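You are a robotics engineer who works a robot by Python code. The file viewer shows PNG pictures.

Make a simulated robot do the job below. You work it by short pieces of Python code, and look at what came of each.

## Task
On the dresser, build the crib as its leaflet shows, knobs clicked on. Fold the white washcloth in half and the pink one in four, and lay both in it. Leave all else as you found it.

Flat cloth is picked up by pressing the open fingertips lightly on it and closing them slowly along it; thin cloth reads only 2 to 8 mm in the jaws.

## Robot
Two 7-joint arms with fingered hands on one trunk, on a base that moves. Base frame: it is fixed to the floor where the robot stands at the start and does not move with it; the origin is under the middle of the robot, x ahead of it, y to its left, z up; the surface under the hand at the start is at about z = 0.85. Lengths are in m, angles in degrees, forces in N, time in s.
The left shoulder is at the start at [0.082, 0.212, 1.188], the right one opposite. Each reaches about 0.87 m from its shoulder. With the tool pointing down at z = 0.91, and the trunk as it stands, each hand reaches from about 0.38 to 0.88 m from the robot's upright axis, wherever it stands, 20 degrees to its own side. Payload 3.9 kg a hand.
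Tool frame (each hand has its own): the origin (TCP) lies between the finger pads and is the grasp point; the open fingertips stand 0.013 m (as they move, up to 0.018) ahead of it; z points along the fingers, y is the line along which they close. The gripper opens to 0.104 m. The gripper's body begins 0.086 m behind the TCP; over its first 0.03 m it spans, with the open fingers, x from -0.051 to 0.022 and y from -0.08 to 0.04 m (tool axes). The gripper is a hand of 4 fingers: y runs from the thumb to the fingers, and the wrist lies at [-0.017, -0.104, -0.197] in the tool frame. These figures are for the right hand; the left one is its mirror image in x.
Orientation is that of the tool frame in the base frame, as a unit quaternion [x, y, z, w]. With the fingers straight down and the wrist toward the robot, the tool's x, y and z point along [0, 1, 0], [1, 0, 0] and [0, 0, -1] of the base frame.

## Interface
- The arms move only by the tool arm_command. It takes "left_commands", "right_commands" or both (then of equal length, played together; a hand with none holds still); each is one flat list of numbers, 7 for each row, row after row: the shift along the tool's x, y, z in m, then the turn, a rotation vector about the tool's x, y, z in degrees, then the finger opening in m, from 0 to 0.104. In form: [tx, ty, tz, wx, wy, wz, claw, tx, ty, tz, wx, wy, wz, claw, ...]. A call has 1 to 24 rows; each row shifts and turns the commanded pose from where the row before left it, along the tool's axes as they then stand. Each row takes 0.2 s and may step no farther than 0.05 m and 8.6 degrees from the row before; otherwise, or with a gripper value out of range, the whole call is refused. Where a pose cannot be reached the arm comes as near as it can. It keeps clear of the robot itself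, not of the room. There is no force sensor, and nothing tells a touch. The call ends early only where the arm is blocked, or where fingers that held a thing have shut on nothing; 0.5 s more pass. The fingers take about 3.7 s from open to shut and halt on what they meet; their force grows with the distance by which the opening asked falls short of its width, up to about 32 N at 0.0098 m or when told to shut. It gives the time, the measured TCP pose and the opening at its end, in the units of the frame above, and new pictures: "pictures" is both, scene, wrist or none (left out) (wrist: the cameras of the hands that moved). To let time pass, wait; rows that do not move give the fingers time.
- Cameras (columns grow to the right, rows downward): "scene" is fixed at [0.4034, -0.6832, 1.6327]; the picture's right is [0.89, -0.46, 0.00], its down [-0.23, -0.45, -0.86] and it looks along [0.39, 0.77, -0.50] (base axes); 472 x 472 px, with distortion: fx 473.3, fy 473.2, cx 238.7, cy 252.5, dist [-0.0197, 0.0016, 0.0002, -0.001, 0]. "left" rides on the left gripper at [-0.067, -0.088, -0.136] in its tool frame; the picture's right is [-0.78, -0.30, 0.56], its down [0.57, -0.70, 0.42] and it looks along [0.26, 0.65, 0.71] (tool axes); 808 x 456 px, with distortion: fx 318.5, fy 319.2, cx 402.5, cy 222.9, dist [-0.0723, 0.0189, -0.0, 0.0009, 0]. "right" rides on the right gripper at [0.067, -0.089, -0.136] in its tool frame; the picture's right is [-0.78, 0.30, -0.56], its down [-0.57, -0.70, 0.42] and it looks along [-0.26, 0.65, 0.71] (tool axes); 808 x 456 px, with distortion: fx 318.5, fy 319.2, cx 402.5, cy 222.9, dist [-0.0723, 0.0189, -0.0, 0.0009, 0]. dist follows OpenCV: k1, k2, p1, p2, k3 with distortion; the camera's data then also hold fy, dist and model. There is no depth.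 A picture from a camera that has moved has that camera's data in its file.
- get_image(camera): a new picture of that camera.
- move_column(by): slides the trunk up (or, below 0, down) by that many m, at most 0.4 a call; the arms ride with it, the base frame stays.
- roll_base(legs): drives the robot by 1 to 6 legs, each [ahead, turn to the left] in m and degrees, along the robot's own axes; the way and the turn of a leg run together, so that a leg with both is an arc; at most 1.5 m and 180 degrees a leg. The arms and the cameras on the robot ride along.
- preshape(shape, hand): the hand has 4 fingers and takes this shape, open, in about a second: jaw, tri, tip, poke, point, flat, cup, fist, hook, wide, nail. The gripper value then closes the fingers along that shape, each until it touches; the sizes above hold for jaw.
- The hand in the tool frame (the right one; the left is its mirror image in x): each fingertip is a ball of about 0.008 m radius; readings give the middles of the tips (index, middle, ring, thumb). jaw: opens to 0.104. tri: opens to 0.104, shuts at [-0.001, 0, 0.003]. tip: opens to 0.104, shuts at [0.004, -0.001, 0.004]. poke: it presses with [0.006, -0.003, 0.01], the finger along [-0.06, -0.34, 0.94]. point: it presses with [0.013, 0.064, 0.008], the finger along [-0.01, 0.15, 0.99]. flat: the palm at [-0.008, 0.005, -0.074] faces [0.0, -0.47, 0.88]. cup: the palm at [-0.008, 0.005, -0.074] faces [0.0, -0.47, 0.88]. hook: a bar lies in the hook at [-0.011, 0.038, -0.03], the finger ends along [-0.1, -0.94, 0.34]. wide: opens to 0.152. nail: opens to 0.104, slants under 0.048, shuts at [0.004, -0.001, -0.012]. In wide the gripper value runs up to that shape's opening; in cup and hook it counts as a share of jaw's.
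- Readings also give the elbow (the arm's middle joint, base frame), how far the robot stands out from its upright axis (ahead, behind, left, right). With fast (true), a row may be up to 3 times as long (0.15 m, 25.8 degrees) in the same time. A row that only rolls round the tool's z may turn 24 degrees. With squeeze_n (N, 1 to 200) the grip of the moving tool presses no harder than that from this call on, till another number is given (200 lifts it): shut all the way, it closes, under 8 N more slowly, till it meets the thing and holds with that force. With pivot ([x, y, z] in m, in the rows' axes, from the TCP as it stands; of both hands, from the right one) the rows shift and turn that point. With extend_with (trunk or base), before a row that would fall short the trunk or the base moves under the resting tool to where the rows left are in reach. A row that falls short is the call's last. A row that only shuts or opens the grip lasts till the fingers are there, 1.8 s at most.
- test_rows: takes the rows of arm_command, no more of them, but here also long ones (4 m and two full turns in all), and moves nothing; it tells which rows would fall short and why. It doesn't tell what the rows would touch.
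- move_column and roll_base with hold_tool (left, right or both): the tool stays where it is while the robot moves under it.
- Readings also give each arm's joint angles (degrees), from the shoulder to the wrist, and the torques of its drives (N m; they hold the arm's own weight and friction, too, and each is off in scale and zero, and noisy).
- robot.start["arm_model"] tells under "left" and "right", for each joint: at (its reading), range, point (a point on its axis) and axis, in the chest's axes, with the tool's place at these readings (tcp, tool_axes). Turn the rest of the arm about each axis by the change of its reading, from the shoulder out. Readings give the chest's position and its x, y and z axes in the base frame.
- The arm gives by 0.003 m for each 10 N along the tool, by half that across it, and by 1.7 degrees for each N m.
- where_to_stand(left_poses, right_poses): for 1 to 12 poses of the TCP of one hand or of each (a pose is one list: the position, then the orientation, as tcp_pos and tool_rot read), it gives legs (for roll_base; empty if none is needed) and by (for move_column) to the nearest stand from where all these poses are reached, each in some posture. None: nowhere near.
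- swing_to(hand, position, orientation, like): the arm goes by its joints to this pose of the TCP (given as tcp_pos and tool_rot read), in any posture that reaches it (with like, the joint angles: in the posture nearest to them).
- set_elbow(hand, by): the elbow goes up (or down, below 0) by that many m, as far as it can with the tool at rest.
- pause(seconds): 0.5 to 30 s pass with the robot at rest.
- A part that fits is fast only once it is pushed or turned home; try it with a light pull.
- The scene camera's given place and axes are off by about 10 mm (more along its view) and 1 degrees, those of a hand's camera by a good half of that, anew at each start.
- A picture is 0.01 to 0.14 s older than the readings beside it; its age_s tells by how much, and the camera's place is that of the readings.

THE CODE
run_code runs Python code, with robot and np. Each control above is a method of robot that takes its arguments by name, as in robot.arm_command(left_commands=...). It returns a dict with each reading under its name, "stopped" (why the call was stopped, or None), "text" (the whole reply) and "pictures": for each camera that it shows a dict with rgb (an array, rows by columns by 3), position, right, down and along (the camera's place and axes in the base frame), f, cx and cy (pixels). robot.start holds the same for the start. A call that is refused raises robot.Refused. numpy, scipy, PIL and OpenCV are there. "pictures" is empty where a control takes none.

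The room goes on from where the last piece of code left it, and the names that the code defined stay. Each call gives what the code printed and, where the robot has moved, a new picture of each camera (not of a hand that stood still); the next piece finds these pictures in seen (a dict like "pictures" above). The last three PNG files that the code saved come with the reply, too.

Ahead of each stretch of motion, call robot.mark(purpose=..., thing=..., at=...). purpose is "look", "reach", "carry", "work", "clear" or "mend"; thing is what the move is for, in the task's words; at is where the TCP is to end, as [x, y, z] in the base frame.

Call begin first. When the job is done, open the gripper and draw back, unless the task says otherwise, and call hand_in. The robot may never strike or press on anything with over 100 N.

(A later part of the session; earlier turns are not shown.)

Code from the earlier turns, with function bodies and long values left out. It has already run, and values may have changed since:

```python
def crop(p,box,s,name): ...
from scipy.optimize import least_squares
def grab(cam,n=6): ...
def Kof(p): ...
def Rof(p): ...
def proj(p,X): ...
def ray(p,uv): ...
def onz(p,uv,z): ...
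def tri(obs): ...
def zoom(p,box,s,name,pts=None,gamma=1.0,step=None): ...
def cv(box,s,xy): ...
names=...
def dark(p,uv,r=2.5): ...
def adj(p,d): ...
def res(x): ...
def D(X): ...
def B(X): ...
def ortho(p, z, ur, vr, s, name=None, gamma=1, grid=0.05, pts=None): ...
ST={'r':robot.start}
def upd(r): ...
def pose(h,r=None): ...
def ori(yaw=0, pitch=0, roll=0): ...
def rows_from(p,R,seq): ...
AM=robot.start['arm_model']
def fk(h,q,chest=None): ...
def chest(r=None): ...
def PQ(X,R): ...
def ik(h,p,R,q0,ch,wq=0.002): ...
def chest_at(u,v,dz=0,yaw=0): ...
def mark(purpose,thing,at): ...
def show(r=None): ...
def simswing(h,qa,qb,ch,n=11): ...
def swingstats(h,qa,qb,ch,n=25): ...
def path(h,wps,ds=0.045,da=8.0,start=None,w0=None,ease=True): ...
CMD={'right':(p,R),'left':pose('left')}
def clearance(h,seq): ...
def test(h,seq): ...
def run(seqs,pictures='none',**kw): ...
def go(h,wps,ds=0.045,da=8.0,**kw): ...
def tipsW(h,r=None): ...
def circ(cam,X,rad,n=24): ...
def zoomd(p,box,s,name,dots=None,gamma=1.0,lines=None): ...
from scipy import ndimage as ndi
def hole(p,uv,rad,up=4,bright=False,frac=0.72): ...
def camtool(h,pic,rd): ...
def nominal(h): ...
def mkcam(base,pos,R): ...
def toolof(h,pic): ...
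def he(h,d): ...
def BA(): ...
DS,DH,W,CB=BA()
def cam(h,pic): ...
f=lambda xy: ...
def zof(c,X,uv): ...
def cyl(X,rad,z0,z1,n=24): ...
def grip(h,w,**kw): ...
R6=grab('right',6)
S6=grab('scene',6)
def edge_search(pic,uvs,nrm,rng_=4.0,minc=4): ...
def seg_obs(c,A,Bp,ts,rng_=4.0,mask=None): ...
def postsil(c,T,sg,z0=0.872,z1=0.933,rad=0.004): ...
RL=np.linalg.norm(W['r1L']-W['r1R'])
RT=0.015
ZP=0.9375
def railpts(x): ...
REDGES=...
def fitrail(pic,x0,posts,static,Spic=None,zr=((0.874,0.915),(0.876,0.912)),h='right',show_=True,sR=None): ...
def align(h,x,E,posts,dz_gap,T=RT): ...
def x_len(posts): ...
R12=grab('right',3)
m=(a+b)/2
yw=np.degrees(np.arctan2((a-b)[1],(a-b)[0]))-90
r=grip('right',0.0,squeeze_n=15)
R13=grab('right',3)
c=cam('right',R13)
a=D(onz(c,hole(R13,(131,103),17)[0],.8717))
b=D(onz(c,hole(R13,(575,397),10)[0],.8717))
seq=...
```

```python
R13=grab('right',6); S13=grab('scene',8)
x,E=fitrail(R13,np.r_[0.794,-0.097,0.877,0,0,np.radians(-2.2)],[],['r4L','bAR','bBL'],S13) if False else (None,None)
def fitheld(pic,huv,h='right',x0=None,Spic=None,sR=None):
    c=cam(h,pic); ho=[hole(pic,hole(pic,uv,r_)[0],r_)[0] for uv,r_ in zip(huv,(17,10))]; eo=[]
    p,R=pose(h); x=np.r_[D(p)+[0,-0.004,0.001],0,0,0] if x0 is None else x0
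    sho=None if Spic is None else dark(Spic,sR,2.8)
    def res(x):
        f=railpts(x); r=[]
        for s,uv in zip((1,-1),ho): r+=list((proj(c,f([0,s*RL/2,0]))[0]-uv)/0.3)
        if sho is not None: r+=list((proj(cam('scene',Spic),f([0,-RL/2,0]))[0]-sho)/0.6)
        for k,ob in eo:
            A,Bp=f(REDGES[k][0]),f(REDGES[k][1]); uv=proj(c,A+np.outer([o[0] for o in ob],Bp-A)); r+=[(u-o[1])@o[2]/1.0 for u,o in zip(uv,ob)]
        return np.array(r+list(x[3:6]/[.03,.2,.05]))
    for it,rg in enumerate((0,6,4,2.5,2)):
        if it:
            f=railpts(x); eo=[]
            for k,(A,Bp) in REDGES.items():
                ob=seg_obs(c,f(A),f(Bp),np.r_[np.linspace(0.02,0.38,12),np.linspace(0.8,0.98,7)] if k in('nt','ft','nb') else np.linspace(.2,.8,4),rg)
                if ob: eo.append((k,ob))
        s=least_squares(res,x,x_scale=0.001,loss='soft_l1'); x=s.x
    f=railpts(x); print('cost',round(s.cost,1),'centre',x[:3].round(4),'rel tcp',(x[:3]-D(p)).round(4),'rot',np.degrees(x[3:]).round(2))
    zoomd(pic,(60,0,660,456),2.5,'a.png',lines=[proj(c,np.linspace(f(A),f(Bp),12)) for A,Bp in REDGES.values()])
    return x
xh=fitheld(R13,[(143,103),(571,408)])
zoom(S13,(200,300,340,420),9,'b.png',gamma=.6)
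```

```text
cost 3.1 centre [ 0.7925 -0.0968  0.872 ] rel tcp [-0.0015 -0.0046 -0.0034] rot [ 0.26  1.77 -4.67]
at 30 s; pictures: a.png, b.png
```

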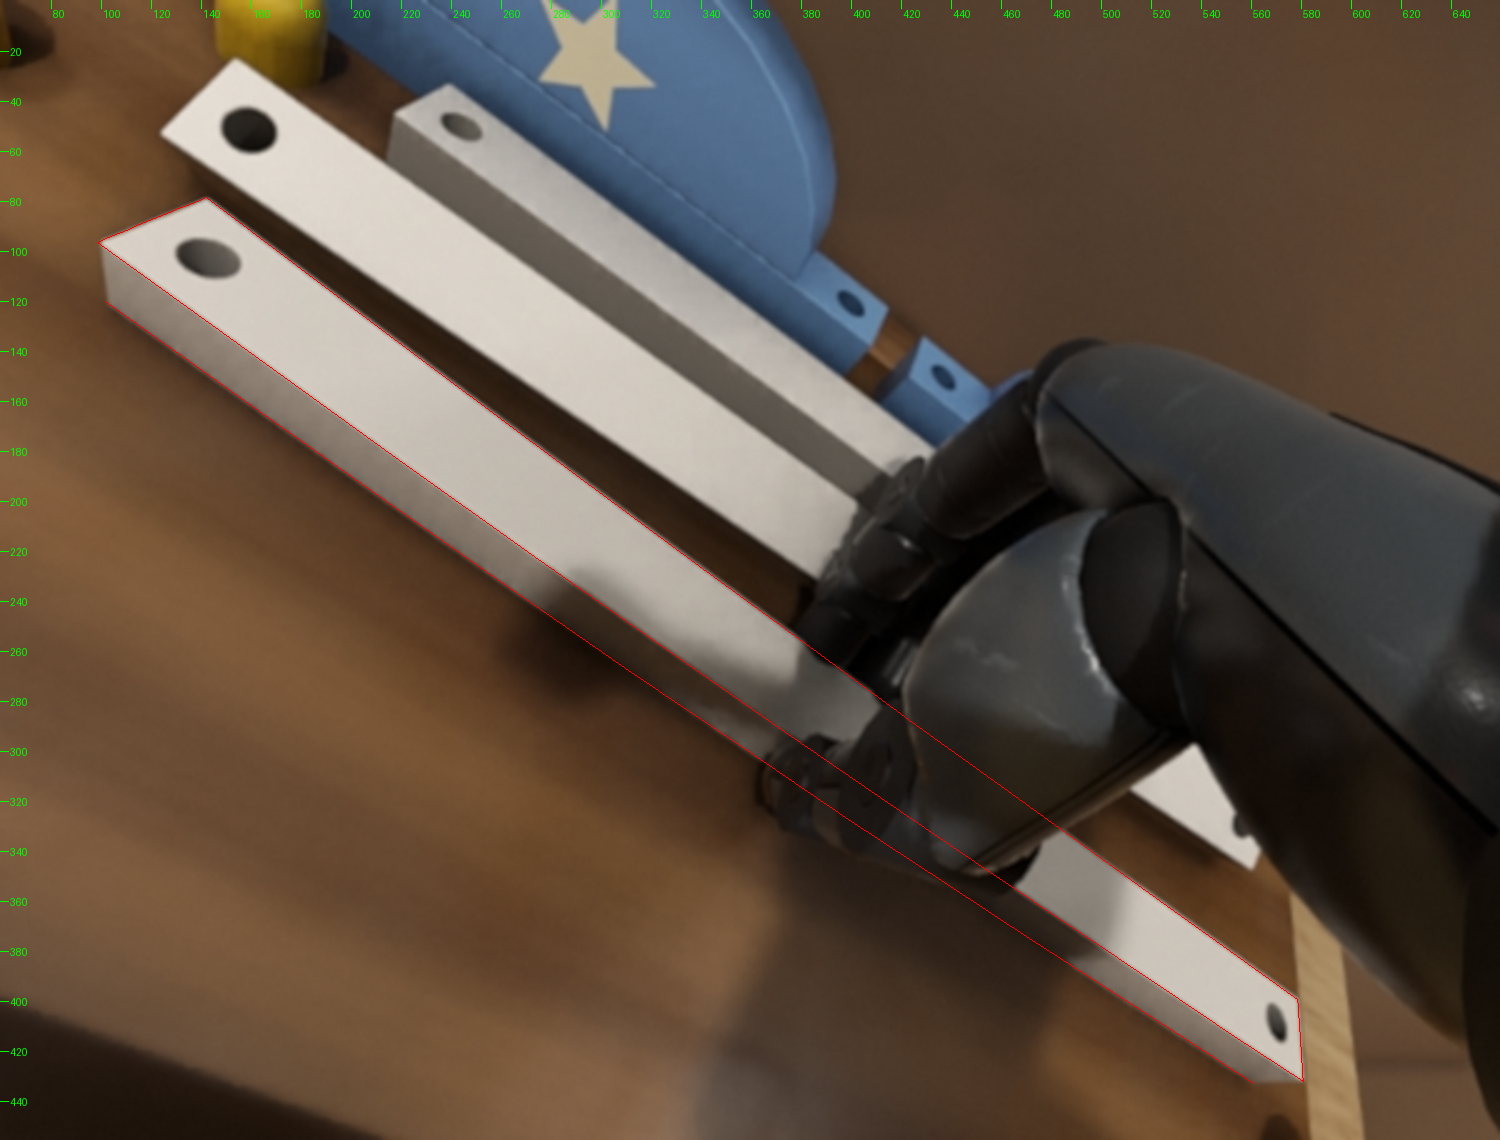

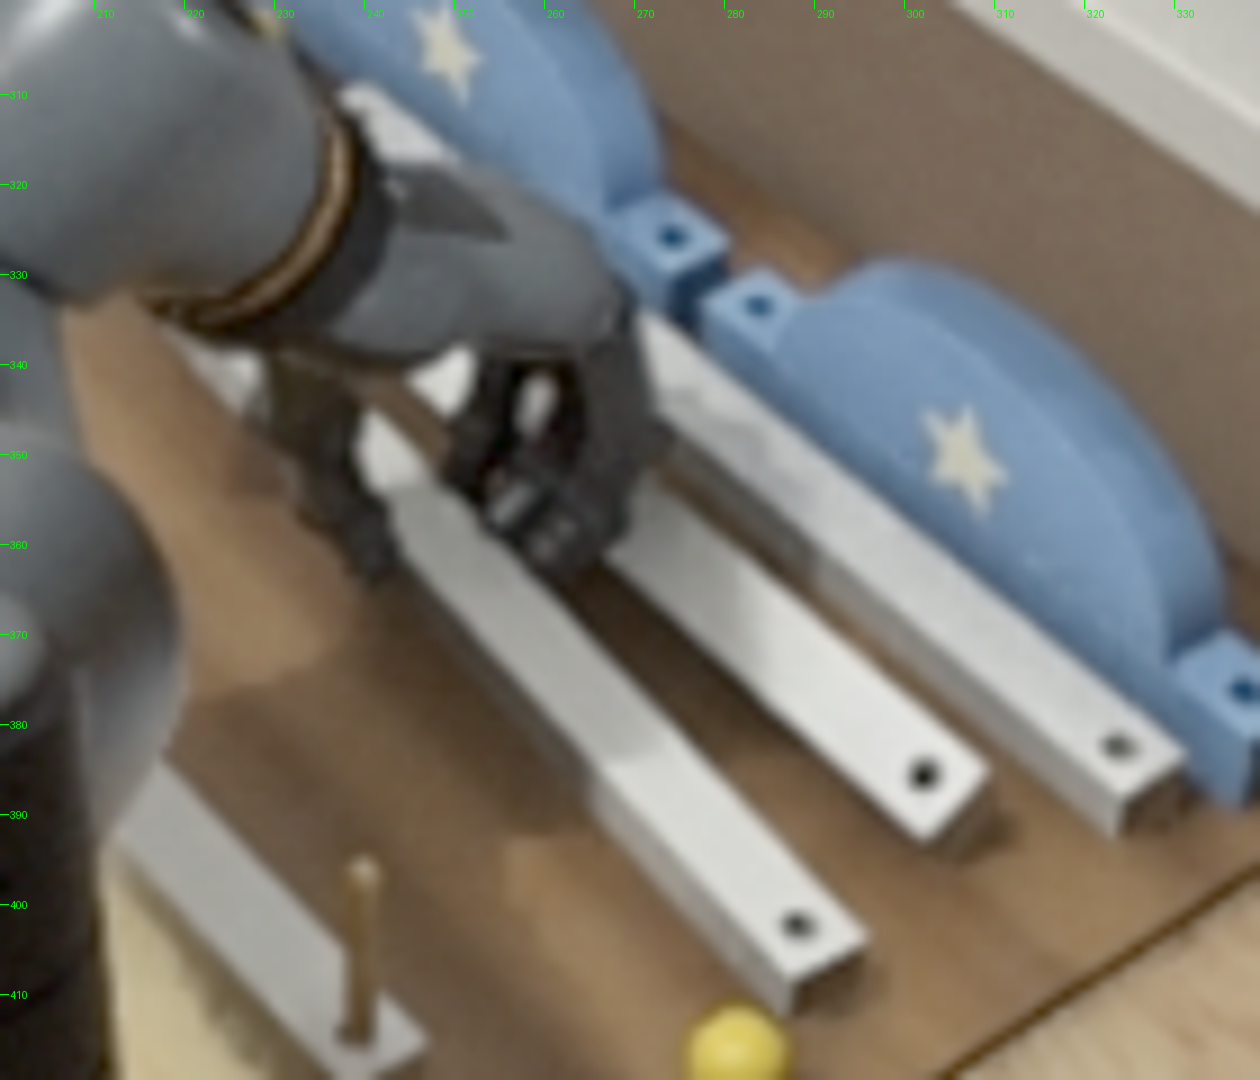

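```python
mark('mend','second crib rail',[0.776,-0.093,0.872])
go('right',[([0.7915,-0.0926,0.8775],ori(-1.5),0),([0.776,-0.0926,0.8765],ori(1.0),0)],ds=0.005)
R14=grab('right',3); xh=fitheld(R14,[(143,103),(571,408)])
```

```text
right at [ 0.7763 -0.0927  0.877 ] err mm [ 0.3 -0.1  0.5] deg [-0.17 -0.15 -0.25] w 0.0165 q [83.2, 51.9, -96.5, 100.5, 48.4, -54.9, 85.3] elb [ 0.46 -0.37  1.18] t 31.7
cost 1.9 centre [ 0.7751 -0.0976  0.8732] rel tcp [-0.0012 -0.0049 -0.0038] rot [ 0.52  3.61 -1.66]
at 32 s; pictures: scene, right, a.png
```

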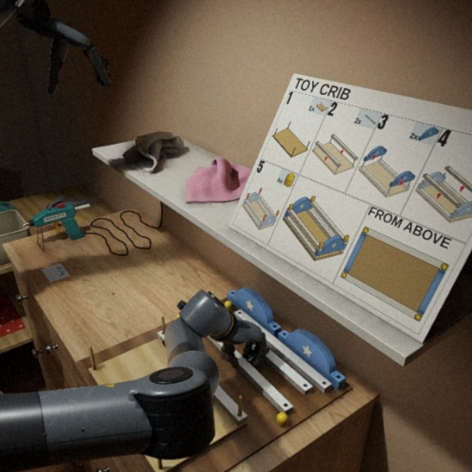

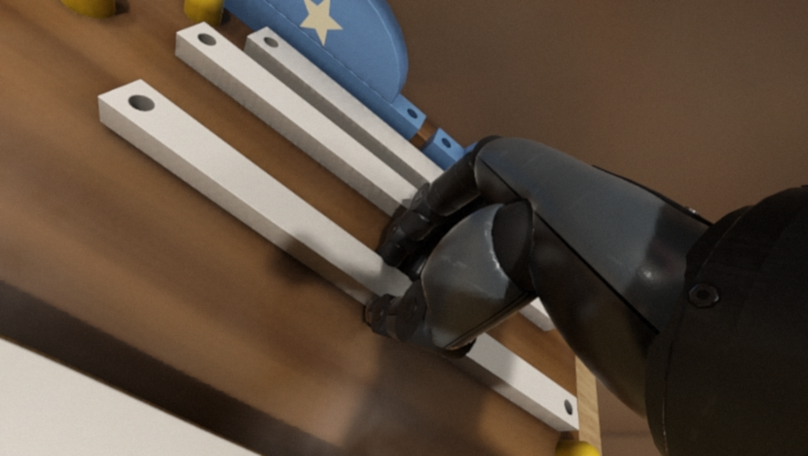

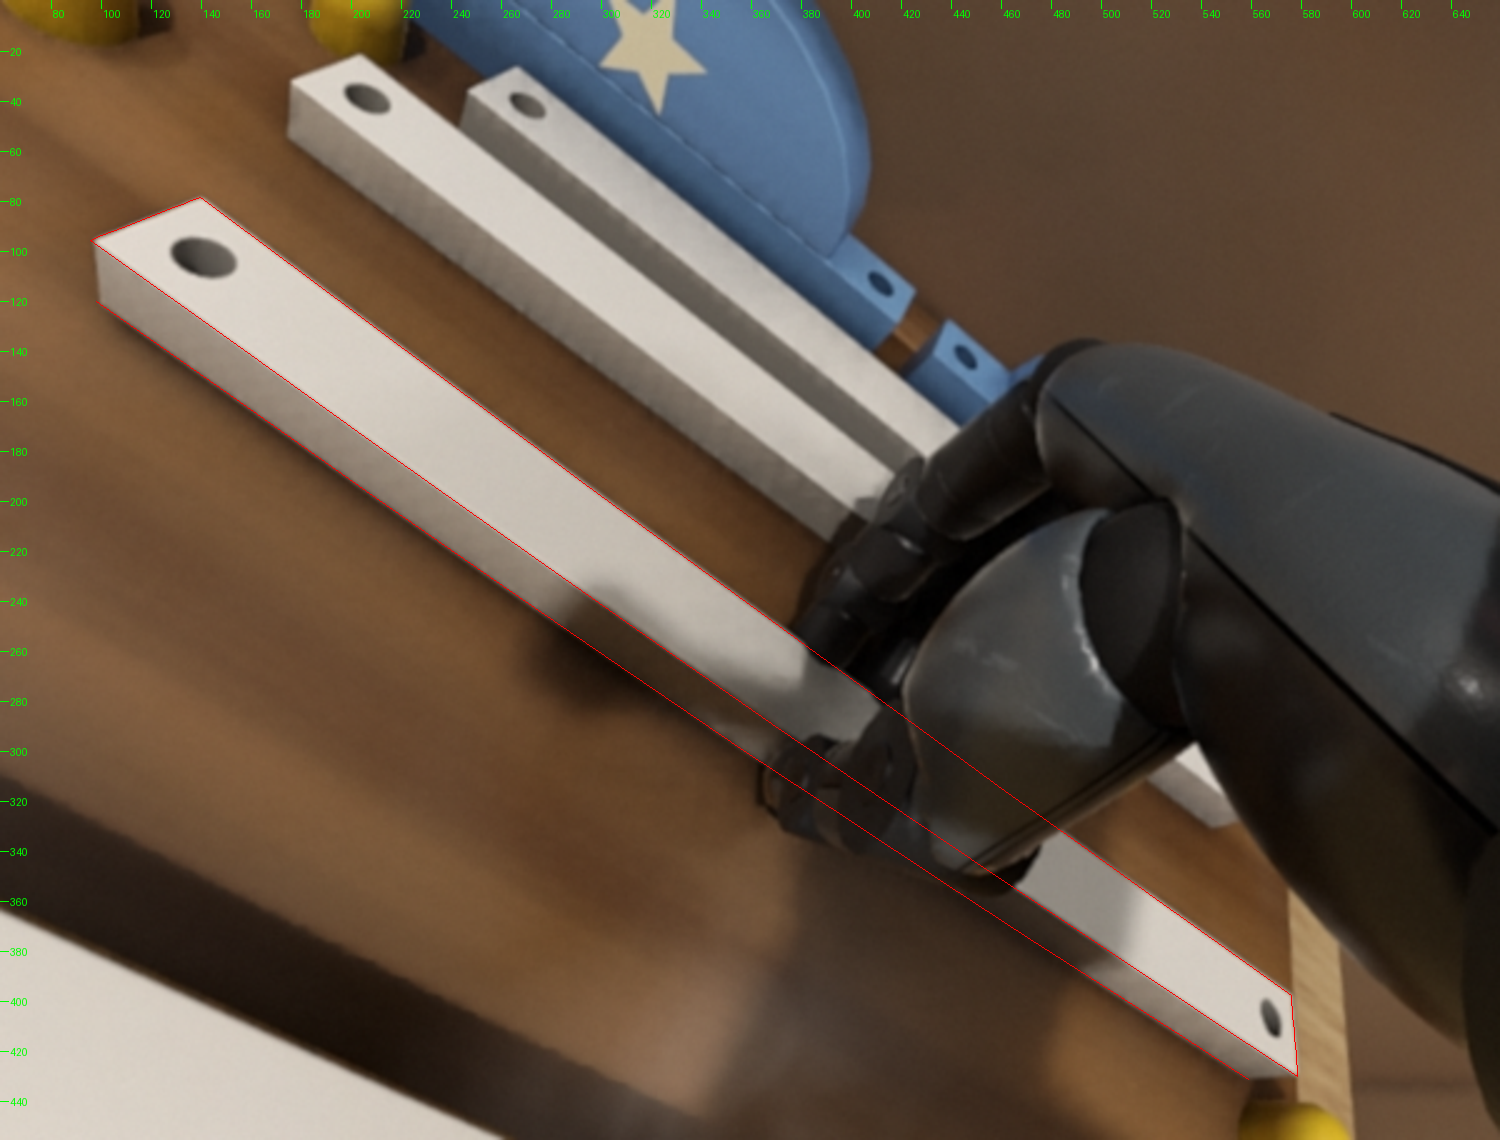

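```python
grip('right',0.029)
go('right',[([0.776,-0.0935,0.8715],ori(-1.5),0.029)],ds=0.008)
r=grip('right',0.0,squeeze_n=15); print(r['right_fingertips'])
R14=grab('right',3); xh=fitheld(R14,[(133,103),(575,398)])
def arm_swivel(h,p,R,ch,qs):
    """postures over the elbow circle, with the least margin to the joint limits"""
    lo,hi=np.array(AM[h]['range']).T; out=[]
    for q0 in qs:
        q,e=ik(h,p,R,np.array(q0,float),ch)
        if e<0.05: out.append((round(np.minimum(q-lo,hi-q).min()),q.round(0).tolist(),D(fk(h,q,ch)[2][3]).round(2).tolist()))
    return sorted(out,reverse=True)
QS=[[30,20,-30,100,0,-90,40],[55,40,-65,100,25,-75,70],[83,55,-95,100,48,-60,88],[100,75,-110,120,60,-70,110]]
for dz in (-0.05,0.0,0.1,0.15):
    ch=chest_at(0.12,-0.011,dz); print('dz',dz)
    for h,X,R in (('right',[0.495,-0.066,0.965],ori()),('right',[0.495,-0.066,0.885],ori()),('right',[0.88,-0.097,0.872],ori()),('right',[0.909,-0.175,0.90],ori(0,8)),('left',[0.91,0.032,0.90],ori(0,8)),('right',[0.5835,-0.224,0.99],ori(90,8))):
        o=arm_swivel(h,B(X),R,ch,QS); print('  ',h,X,o[:1])
```

```text
right at [ 0.7765 -0.0924  0.877 ] err mm [0.5 0.2 0.5] deg [-0.16  0.01 -0.25] w 0.0285 q [83.2, 51.8, -96.5, 100.5, 48.5, -54.9, 85.2] elb [ 0.46 -0.37  1.18] t 32.8
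right at [ 0.7758 -0.0932  0.8713] err mm [-0.2  0.3 -0.2] deg [-0.23  0.11  0.14] w 0.0291 q [82.6, 51.1, -96.5, 100.1, 47.7, -56.2, 87.4] elb [ 0.46 -0.37  1.18] t 33.4
right at [ 0.7758 -0.0932  0.8718] err mm [-0.2  0.3  0.3] deg [-0.16  0.02  0.3 ] w 0.0156 q [82.7, 51.2, -96.5, 100.2, 47.7, -56.2, 87.4] elb [ 0.46 -0.37  1.18] t 34.9
[[0.008, 0.014, 0.0036], [-0.011, 0.016, 0.0038], [-0.0313, 0.0153, -0.0005], [0.0002, -0.0192, 0.0035]]
cost 1.5 centre [ 0.7745 -0.0972  0.8717] rel tcp [-0.0013 -0.004  -0.0001] rot [ 0.02  1.03 -1.55]
dz -0.05
   right [0.495, -0.066, 0.965] []
   right [0.495, -0.066, 0.885] [(0, [5.0, 6.0, -50.0, 142.0, -24.0, -115.0, 38.0], [0.24, -0.24, 0.81])]
   right [0.88, -0.097, 0.872] [(55, [87.0, 39.0, -92.0, 72.0, 65.0, -52.0, 64.0], [0.49, -0.31, 1.13])]
   right [0.909, -0.175, 0.9] [(57, [66.0, 41.0, -58.0, 72.0, 43.0, -58.0, 49.0], [0.47, -0.35, 1.05])]
   left [0.91, 0.032, 0.9] [(55, [89.0, 32.0, -92.0, 65.0, 58.0, -50.0, 70.0], [0.5, 0.25, 1.13])]
   right [0.5835, -0.224, 0.99] [(22, [60.0, 96.0, -47.0, 117.0, 142.0, -67.0, -58.0], [0.28, -0.5, 1.18])]
dz 0.0
   right [0.495, -0.066, 0.965] [(0, [1.0, -12.0, -48.0, 140.0, -38.0, -115.0, 20.0], [0.21, -0.15, 0.87])]
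   right [0.495, -0.066, 0.885] [(1, [9.0, 26.0, -56.0, 143.0, -11.0, -107.0, 58.0], [0.26, -0.34, 0.89])]
   right [0.88, -0.097, 0.872] [(53, [66.0, 30.0, -63.0, 65.0, 42.0, -61.0, 54.0], [0.48, -0.3, 1.07])]
   right [0.909, -0.175, 0.9] [(62, [63.0, 39.0, -61.0, 69.0, 40.0, -53.0, 52.0], [0.46, -0.34, 1.08])]
   left [0.91, 0.032, 0.9] [(52, [85.0, 30.0, -95.0, 62.0, 54.0, -46.0, 73.0], [0.5, 0.25, 1.15])]
   right [0.5835, -0.224, 0.99] [(25, [56.0, 95.0, -51.0, 118.0, 139.0, -62.0, -62.0], [0.29, -0.51, 1.21])]
dz 0.1
   right [0.495, -0.066, 0.965] [(3, [7.0, 28.0, -56.0, 141.0, -12.0, -103.0, 59.0], [0.24, -0.34, 0.99])]
   right [0.495, -0.066, 0.885] [(12, [-0.0, 31.0, -58.0, 132.0, -18.0, -88.0, 62.0], [0.2, -0.36, 0.99])]
   right [0.88, -0.097, 0.872] [(49, [75.0, 27.0, -98.0, 55.0, 57.0, -39.0, 70.0], [0.49, -0.27, 1.2])]
   right [0.909, -0.175, 0.9] [(55, [58.0, 32.0, -66.0, 57.0, 34.0, -42.0, 55.0], [0.46, -0.32, 1.14])]
   left [0.91, 0.032, 0.9] [(43, [76.0, 20.0, -99.0, 48.0, 48.0, -37.0, 77.0], [0.49, 0.21, 1.19])]
   right [0.5835, -0.224, 0.99] [(40, [77.0, 90.0, -105.0, 104.0, -27.0, 50.0, 79.0], [0.32, -0.49, 1.31])]
dz 0.15
   right [0.495, -0.066, 0.965] [(8, [2.0, 30.0, -58.0, 136.0, -16.0, -94.0, 61.0], [0.22, -0.36, 1.04])]
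   right [0.495, -0.066, 0.885] [(19, [-3.0, 31.0, -59.0, 125.0, -21.0, -80.0, 65.0], [0.19, -0.36, 1.04])]
   right [0.88, -0.097, 0.872] [(41, [71.0, 19.0, -100.0, 43.0, 57.0, -34.0, 67.0], [0.48, -0.24, 1.21])]
   right [0.909, -0.175, 0.9] [(46, [70.0, 31.0, -101.0, 49.0, 44.0, -26.0, 77.0], [0.48, -0.3, 1.23])]
   left [0.91, 0.032, 0.9] [(32, [76.0, 11.0, -115.0, 34.0, 59.0, -27.0, 80.0], [0.48, 0.17, 1.22])]
   right [0.5835, -0.224, 0.99] [(39, [74.0, 85.0, -108.0, 101.0, -24.0, 45.0, 73.0], [0.34, -0.49, 1.35])]
at 35 s; pictures: scene, right, a.png
```

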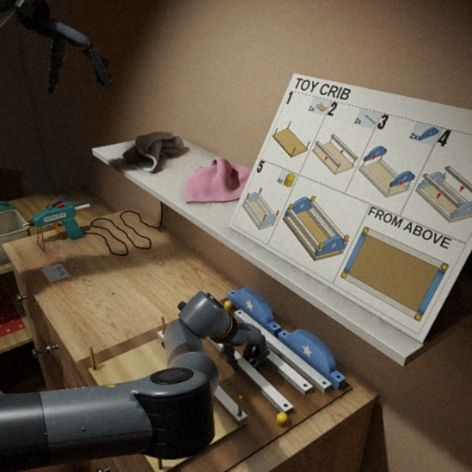

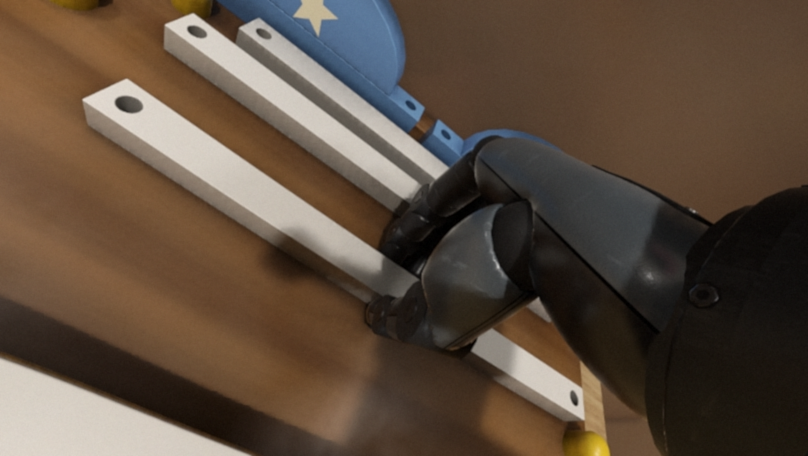

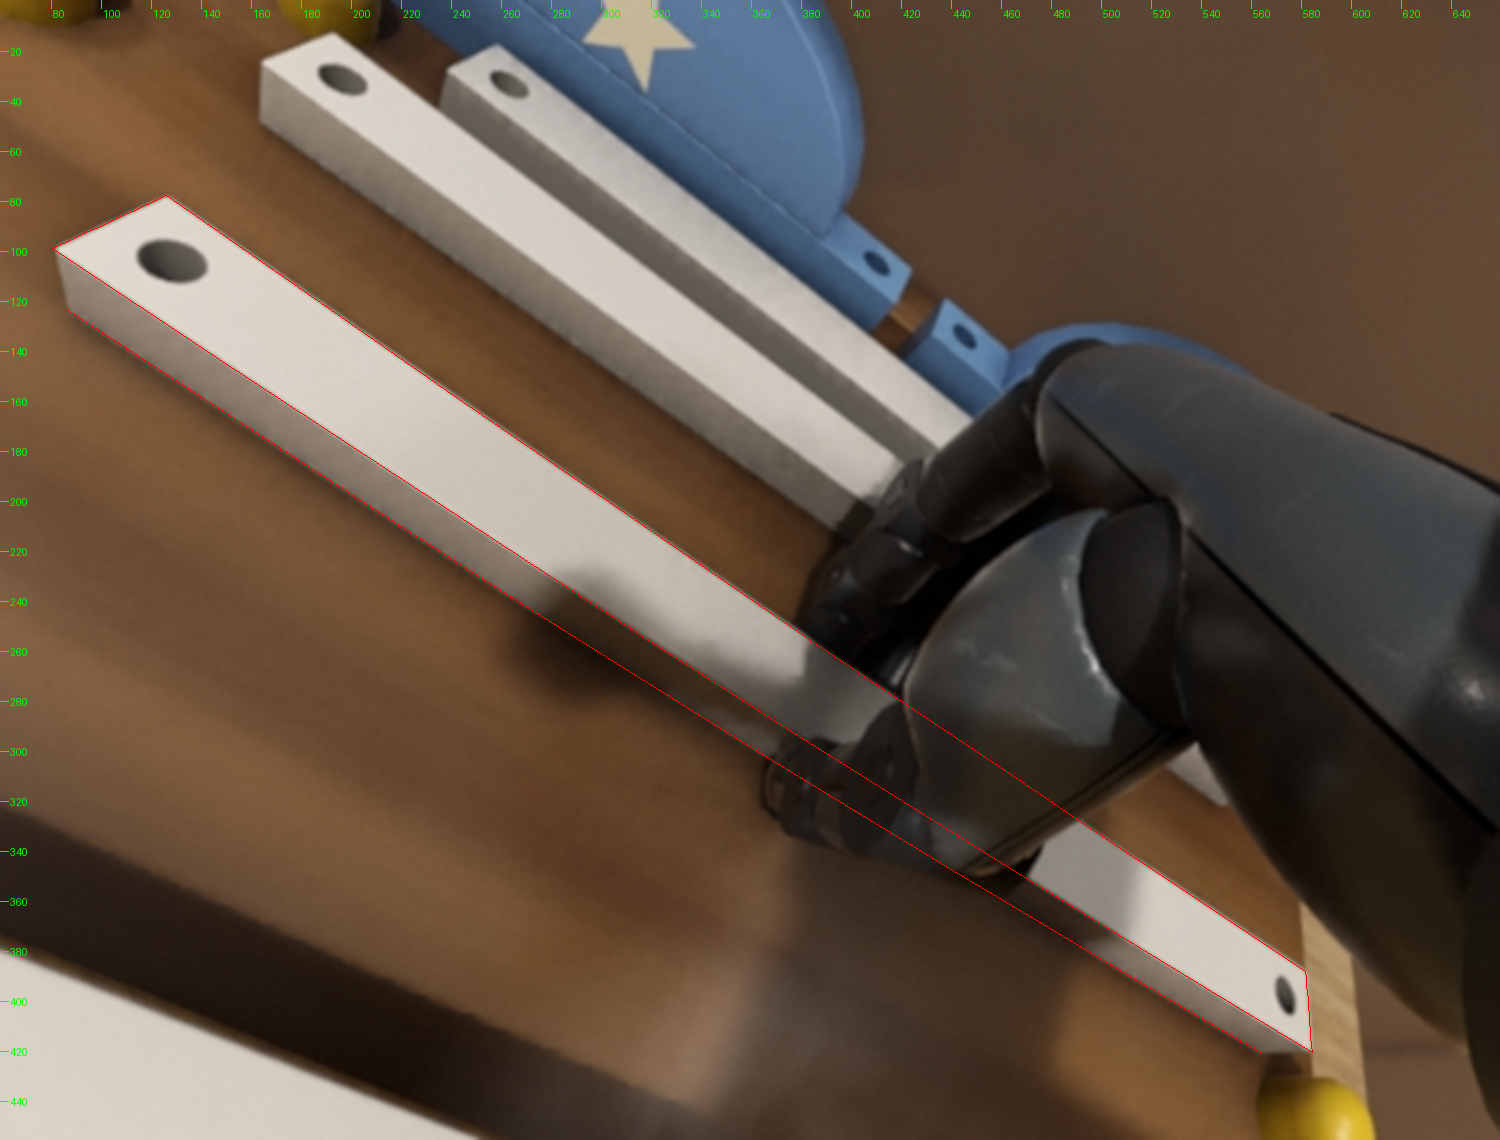

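```python
mark('carry','second crib rail',[0.4962,-0.0655,0.885])
go('right',[([0.775,-0.0935,0.895],ori(-1.5),0),([0.735,-0.082,0.962],ori(-0.8),0),([0.62,-0.066,0.972],ori(0),0)],ds=0.035)
r=upd(robot.move_column(by=0.15,hold_tool='right')); show(); CMD['left']=pose('left')
seq=path('right',[([0.53,-0.0655,0.968],ori(0.3),0),([0.4962,-0.0655,0.961],ori(0.3),0)],ds=0.03)
print(test('right',seq))
R15=grab('right',4); S15=grab('scene',4); c=cam('right',R15)
zoomd(c,(0,0,808,456),1.8,'a.png',dots=proj(c,[W[n] for n in names]),gamma=.8)
```

```text
right at [ 0.6199 -0.0658  0.9725] err mm [-0.1  0.2  0.5] deg [-0.1  -0.24  0.11] w 0.015 q [91.2, 66.1, -90.7, 136.7, 52.6, -74.6, 98.9] elb [ 0.42 -0.42  1.23] t 36.8
left [0.6398 0.2991 1.5854] ypr [0.18 0.06 0.25] w 0.1038 q [143.7, 79.4, -93.0, 77.1, 107.7, -98.3, 28.1] elb [0.299 0.394 1.533]
right [ 0.6196 -0.0661  0.9711] ypr [0.18 0.   0.  ] w 0.0153 q [77.2, 55.6, -104.0, 126.0, 27.8, -68.1, 108.8] elb [ 0.447 -0.398  1.305]
t 39.5 base [ 0.122 -0.014] 0.28 chest [ 0.12  -0.011  1.302] stopped None
every row is in reach
at 40 s; pictures: scene, right, left, a.png
```

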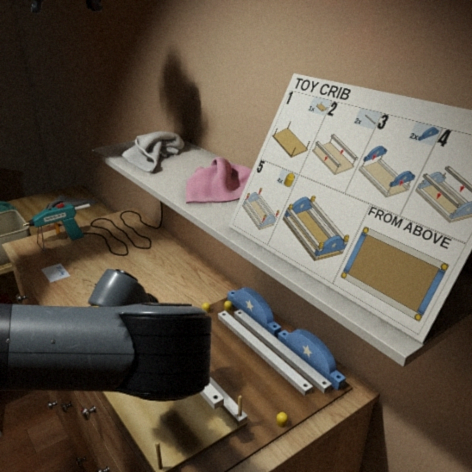

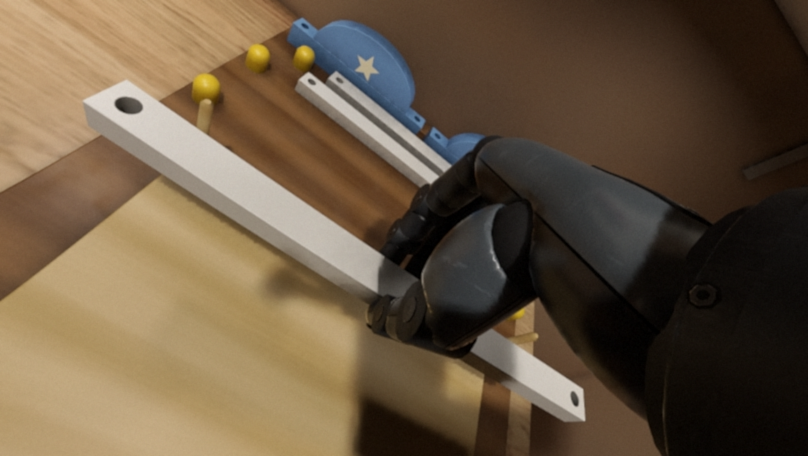

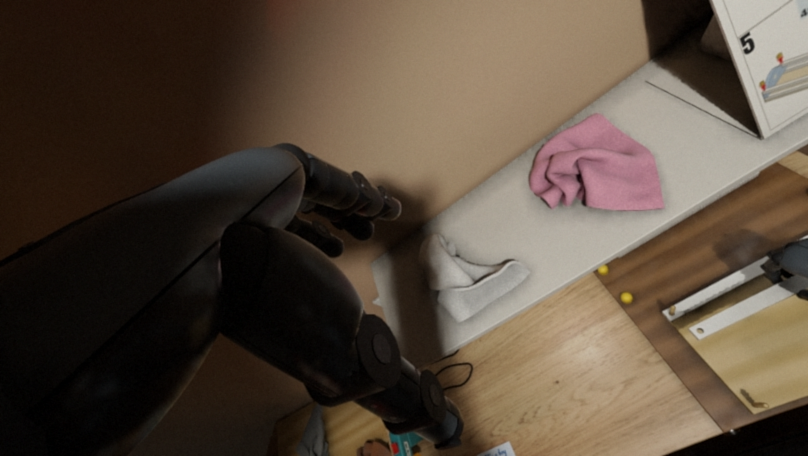

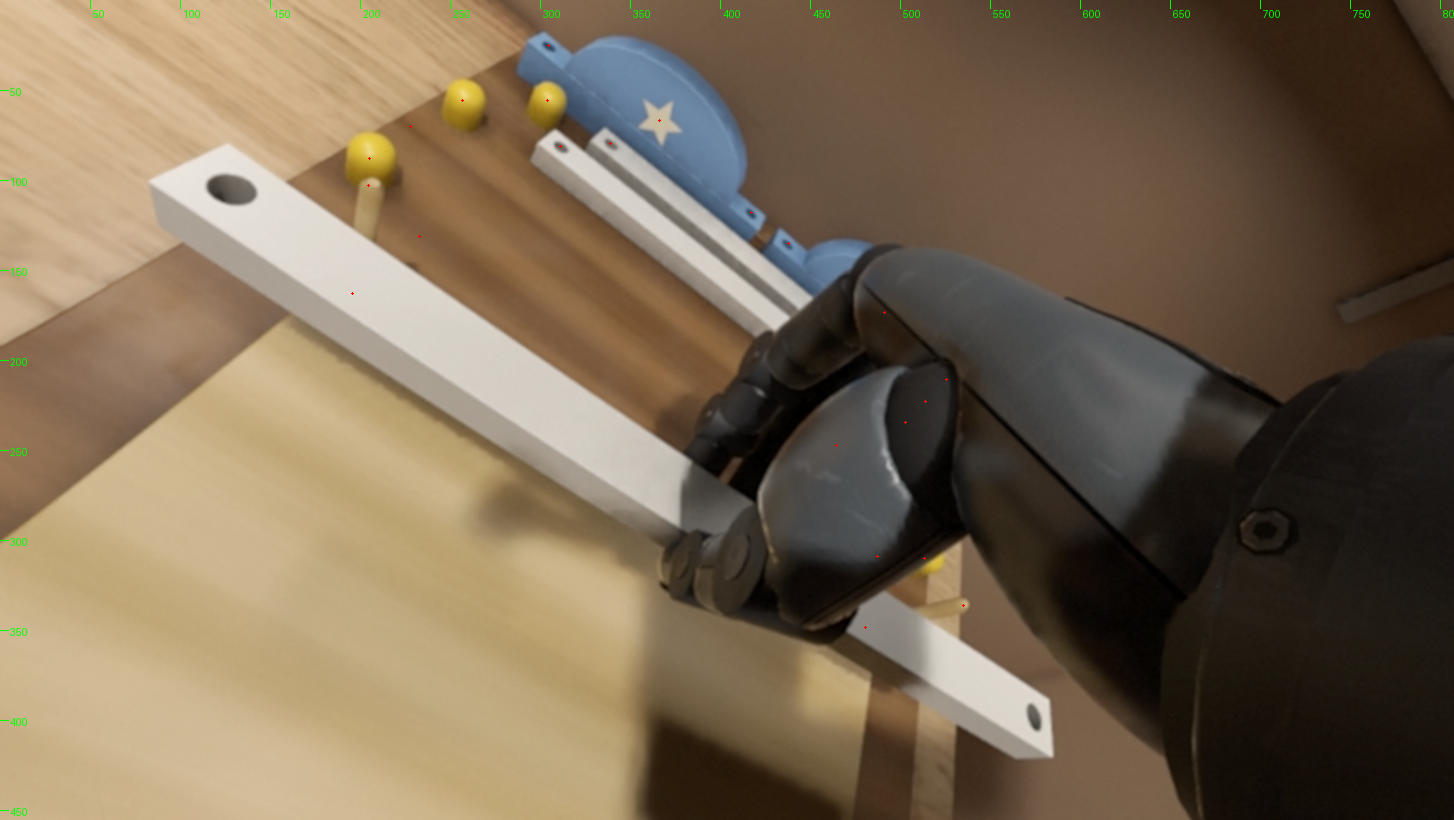

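```python
L2=grab('left',6); RDL2=ST['r']
run({'right':seq})
R16=grab('right',6); S16=grab('scene',6)
x,E=fitrail(R16,np.r_[0.4951,-0.0694,0.9608,0,0,np.radians(-0.26)],['tNL','tNR'],['r4L','bAL','bAR','bBL'],None)
zoomd(R16,(60,50,240,230),6,'b.png',dots=proj(adj(cam('right',R16),x[6:12]),cyl(W['tNL'],0.004,0.869,0.934)+cyl(W['tFL'],0.002,0.9375,0.9375)),gamma=.8)
```

```text
right at [ 0.4959 -0.0655  0.9617] err mm [-0.3  0.   0.7] deg [-0.01 -0.16 -0.12] w 0.0153 q [70.8, 55.7, -110.9, 142.7, 13.8, -83.5, 119.7] elb [ 0.44 -0.41  1.28] t 41.0
cost 18.6 n 121 camcorr [-0.6  1.4 -0.8] [ 0.16  0.03 -0.25] rail rot [ 0.04  0.72 -0.54]
hole-post mm tNL [-0.99  1.6   7.94]
hole-post mm tNR [-1.99  1.54  7.73]
at 41 s; pictures: scene, right, a.png, b.png
```

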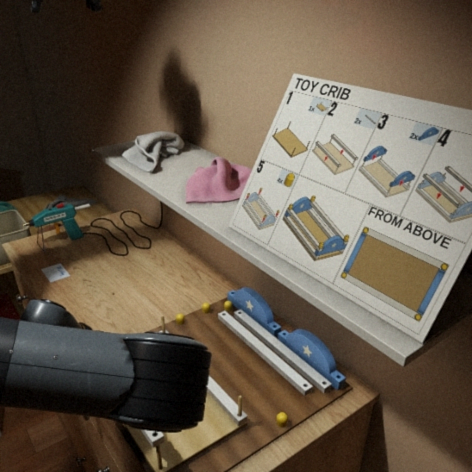

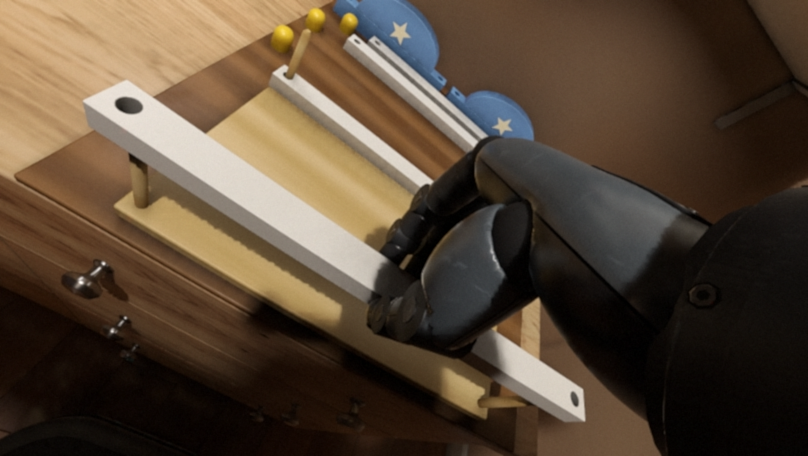

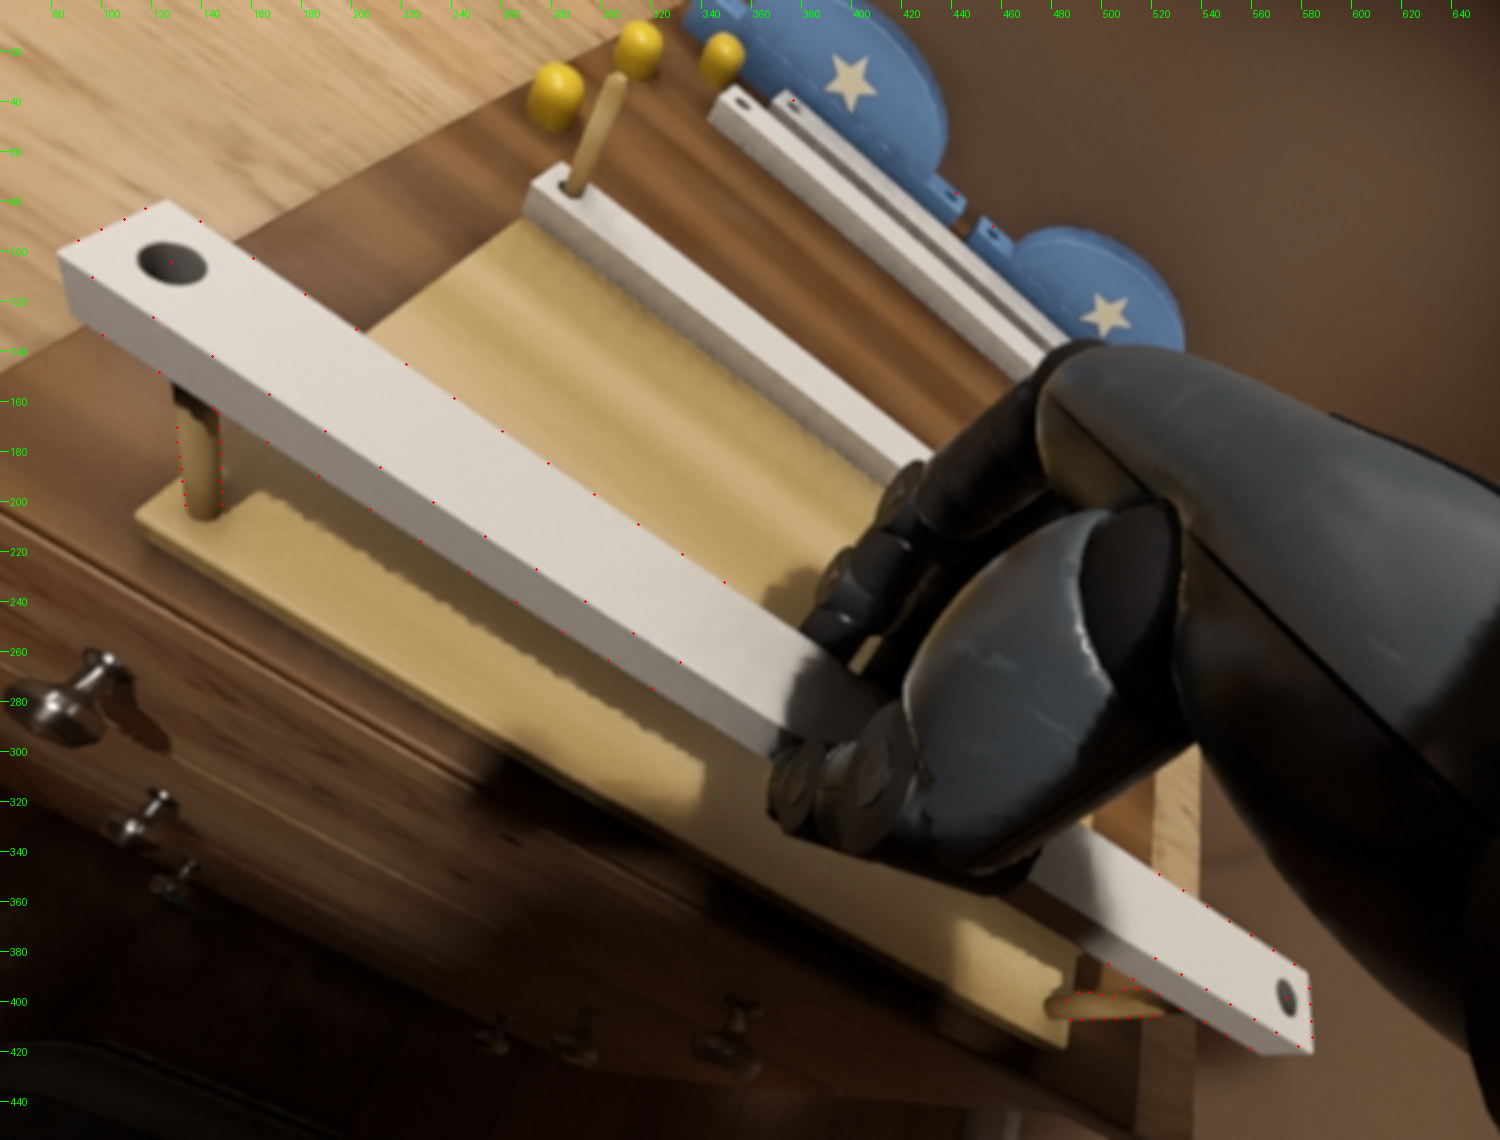

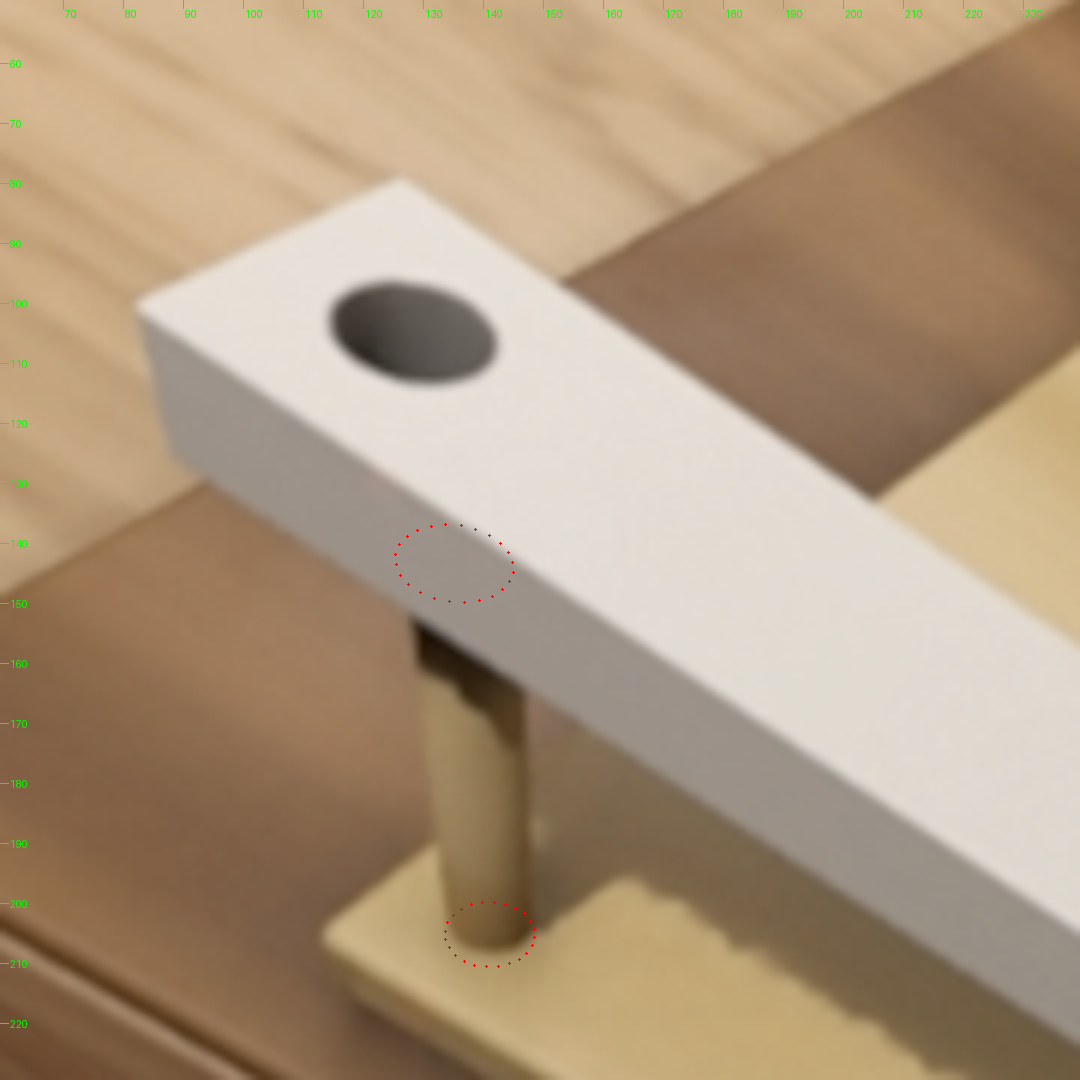

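```python
def star(p,uv,rad):
    R=int(rad); u0,v0=np.round(uv).astype(int); pa=p['rgb'][max(v0-R,0):v0+R+1,u0-R:u0+R+1].astype(float); s=pa[...,0]-pa[...,2]
    w=np.clip((s-np.percentile(s,20))/(s.max()-np.percentile(s,20)),0,1); lab,n=ndi.label(w>0.25); yy,xx=np.mgrid[:s.shape[0],:s.shape[1]]
    k=lab[min(R,v0),R]; w=w*(lab==k); return np.array([(w*xx).sum()/w.sum()+u0-R,(w*yy).sum()/w.sum()+max(v0-R,0)])
def findstatic(pic,c0,n):
    uv=proj(c0,W[n])[0]; dist=np.linalg.norm(W[n]-c0['position']); px=c0['f']/dist
    if n[0]=='s': return star(pic,uv,0.02*px+3)
    if 0.0048*px<5: return dark(pic,dark(pic,uv,3.2),2.8)
    rad=0.0048*px*1.3+2; return hole(pic,hole(pic,uv,rad)[0],rad)[0]
def footfront(c,T,z):
    d=T[:2]-c['position'][:2]; d/=np.linalg.norm(d); n=np.array([-d[1],d[0]]); P=T[:2]-0.004*d
    return np.r_[P+0.001*n,z],np.r_[P-0.001*n,z]
ZB=0.8695
def fitrail(pic,x0,posts,static,Spic=None,zr=((0.874,0.915),(0.876,0.912)),h='right',show_=True,sR=None,zfoot=ZB,slack=0.0004):
    c0=cam(h,pic); x=np.r_[x0,np.zeros(6),np.zeros(4)]
    def cc(x): return adj(c0,x[6:12])
    def PT(x,i): return W[posts[i]]+np.r_[x[12+2*i:14+2*i],0]
    so={n:findstatic(pic,c0,n) for n in static}
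    f=railpts(x); ho=[hole(pic,hole(pic,proj(c0,f([0,s*RL/2,0]))[0],r_)[0],r_)[0] for s,r_ in ((1,17),(-1,10))]
    eo=[];po=[];fo=[];sho=None
    if Spic is not None:
        cs=cam('scene',Spic); sho=dark(Spic,sR if sR is not None else proj(cs,f([0,-RL/2,0]))[0],2.8)
    def res(x):
        c=cc(x); f=railpts(x); r=[]
        for n,uv in so.items(): r+=list((proj(c,W[n])[0]-uv)/0.4)
        for s,uv in zip((1,-1),ho): r+=list((proj(c,f([0,s*RL/2,0]))[0]-uv)/0.3)
        if sho is not None: r+=list((proj(cs,f([0,-RL/2,0]))[0]-sho)/0.3)
        for k,ob in eo:
            A,Bp=f(REDGES[k][0]),f(REDGES[k][1]); uv=proj(c,A+np.outer([o[0] for o in ob],Bp-A)); r+=[(u-o[1])@o[2]/1.0 for u,o in zip(uv,ob)]
        for i,sg,ob in po:
            A,Bp=postsil(c,PT(x,i),sg,*zr[i]); uv=proj(c,A+np.outer([o[0] for o in ob],Bp-A)); r+=[(u-o[1])@o[2]/0.8 for u,o in zip(uv,ob)]
        for i,ob in fo:
            A,Bp=footfront(c,PT(x,i),zfoot); r+=[(proj(c,(A+Bp)/2)[0]-o[1])@o[2]/0.5 for o in ob]
        r+=list(x[6:9]/.002)+list(x[9:12]/.005)+list(x[12:]/slack)+list((x[3:6]-x0[3:6])/.05)
        return np.array(r)
    for it,rg in enumerate((0,4,2.5,2)):
        if it:
            c=cc(x); f=railpts(x); eo=[];po=[];fo=[]
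            for k,(A,Bp) in REDGES.items():
                ts=np.r_[np.linspace(0.02,0.38,12),np.linspace(0.8,0.98,7)] if k in('nt','ft','nb') else np.linspace(.2,.8,4)
                ob=seg_obs(c,f(A),f(Bp),ts,rg)
                if ob: eo.append((k,ob))
            for i in range(len(posts)):
                for sg in (1,-1):
                    ob=seg_obs(c,*postsil(c,PT(x,i),sg,*zr[i]),np.linspace(0,1,8),rg+0.5)
                    if ob: po.append((i,sg,ob))
                if zfoot: fo.append((i,seg_obs(c,*footfront(c,PT(x,i),zfoot),[0.5],rg+1.5)))
        s=least_squares(res,x,x_scale=0.001,loss='soft_l1'); x=s.x
    c=cc(x); f=railpts(x); print('cost',round(s.cost,1),'n',len(s.fun),'camcorr',(x[6:9]*1000).round(1),np.degrees(x[9:12]).round(2),'rail rot',np.degrees(x[3:6]).round(2),'postshift',(x[12:]*1000).round(1))
    print({n:(proj(c,W[n])[0]-uv).round(1) for n,uv in so.items()},'feet',[[round((proj(c,np.mean(footfront(c,PT(x,i),zfoot),0))[0]-o[1])@o[2],1) for o in ob] for i,ob in fo])
    E=[]
    for i,sg in enumerate((1,-1)):
        e=D(f([0,sg*RL/2,-RT])-np.r_[PT(x,i)[:2],ZP]); E.append(e); print('hole-post mm',posts[i],(e*1000).round(2))
    if sho is not None: print('scene res',(proj(cs,f([0,-RL/2,0]))[0]-sho).round(2))
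    if show_:
        dots=[o[1] for k,ob in eo+fo for o in ob]+[o[1] for i,sg,ob in po for o in ob]+list(so.values())+ho
        zoomd(pic,(60,0,660,456),2.5,'a.png',dots=dots)
    return x,E
print('old rail 1 check'); _=fitrail(R6,np.r_[0.6732,-0.0702,0.9595,0,0,np.radians(-0.26)],['tFL','tFR'],['r2L','r3L','r4L','bAL','bAR','bBL','sA'],S6,show_=False)
x,E=fitrail(R16,np.r_[0.4951,-0.0694,0.9608,0,0,np.radians(-0.26)],['tNL','tNR'],['r4L','bAR','bBL','sA','sB'],None)
x,E=fitrail(R16,x[:6],['tNL','tNR'],['r4L','bAR','bBL','sA','sB'],S16)
zoomd(S16,(130,410,190,472),12,'b.png',dots=proj(cam('scene',S16),[railpts(x)([0,-RL/2,0]),W['tNR'],W['fNR']]))
```

```text
old rail 1 check
cost 18.3 n 131 camcorr [-0.9  1.1 -1. ] [-0.06 -0.34 -0.17] rail rot [-1.24  0.78 -1.32] postshift [ 1.3 -0.2  0.3  0. ]
{'r2L': array([1.6, 0.4]), 'r3L': array([0.5, 0.2]), 'r4L': array([0.3, 0.2]), 'bAL': array([ 0.1, -0.3]), 'bAR': array([-0.4, -0.3]), 'bBL': array([-0.2, -0.2]), 'sA': array([-0.4, -0.4])} feet [[np.float64(0.1)], [np.float64(0.2)]]
hole-post mm tFL [1.67 0.72 2.89]
hole-post mm tFR [-3.09  0.49  9.6 ]
scene res [0.02 0.15]
cost 38.4 n 123 camcorr [-2.  1. -1.] [-0.05 -0.28 -0.01] rail rot [-0.22  0.46 -0.3 ] postshift [ 0.2 -0.  -0.1 -0.2]
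{'r4L': array([0.2, 0.1]), 'bAR': array([-4. ,  4.5]), 'bBL': array([ 0., -0.]), 'sA': array([ 0.2, -0.2]), 'sB': array([ 0.6, -3.4])} feet [[np.float64(0.1)], [np.float64(0.2)]]
hole-post mm tNL [-2.11  0.94  7.84]
hole-post mm tNR [-2.03  1.08  9.06]
cost 36.5 n 124 camcorr [-2.   1.1 -0.8] [-0.08 -0.27 -0.01] rail rot [-0.28  0.5  -0.32] postshift [ 0.3  0.   0.  -0.2]
{'r4L': array([0.2, 0.1]), 'bAR': array([-4. ,  4.6]), 'bBL': array([0., 0.]), 'sA': array([ 0.2, -0.2]), 'sB': array([ 0.6, -3.3])} feet [[np.float64(0.2)], [np.float64(0.3)]]
hole-post mm tNL [-2.02  1.05  7.8 ]
hole-post mm tNR [-2.09  1.21  9.34]
scene res [-0.06  0.09]
at 41 s; pictures: a.png, b.png
```

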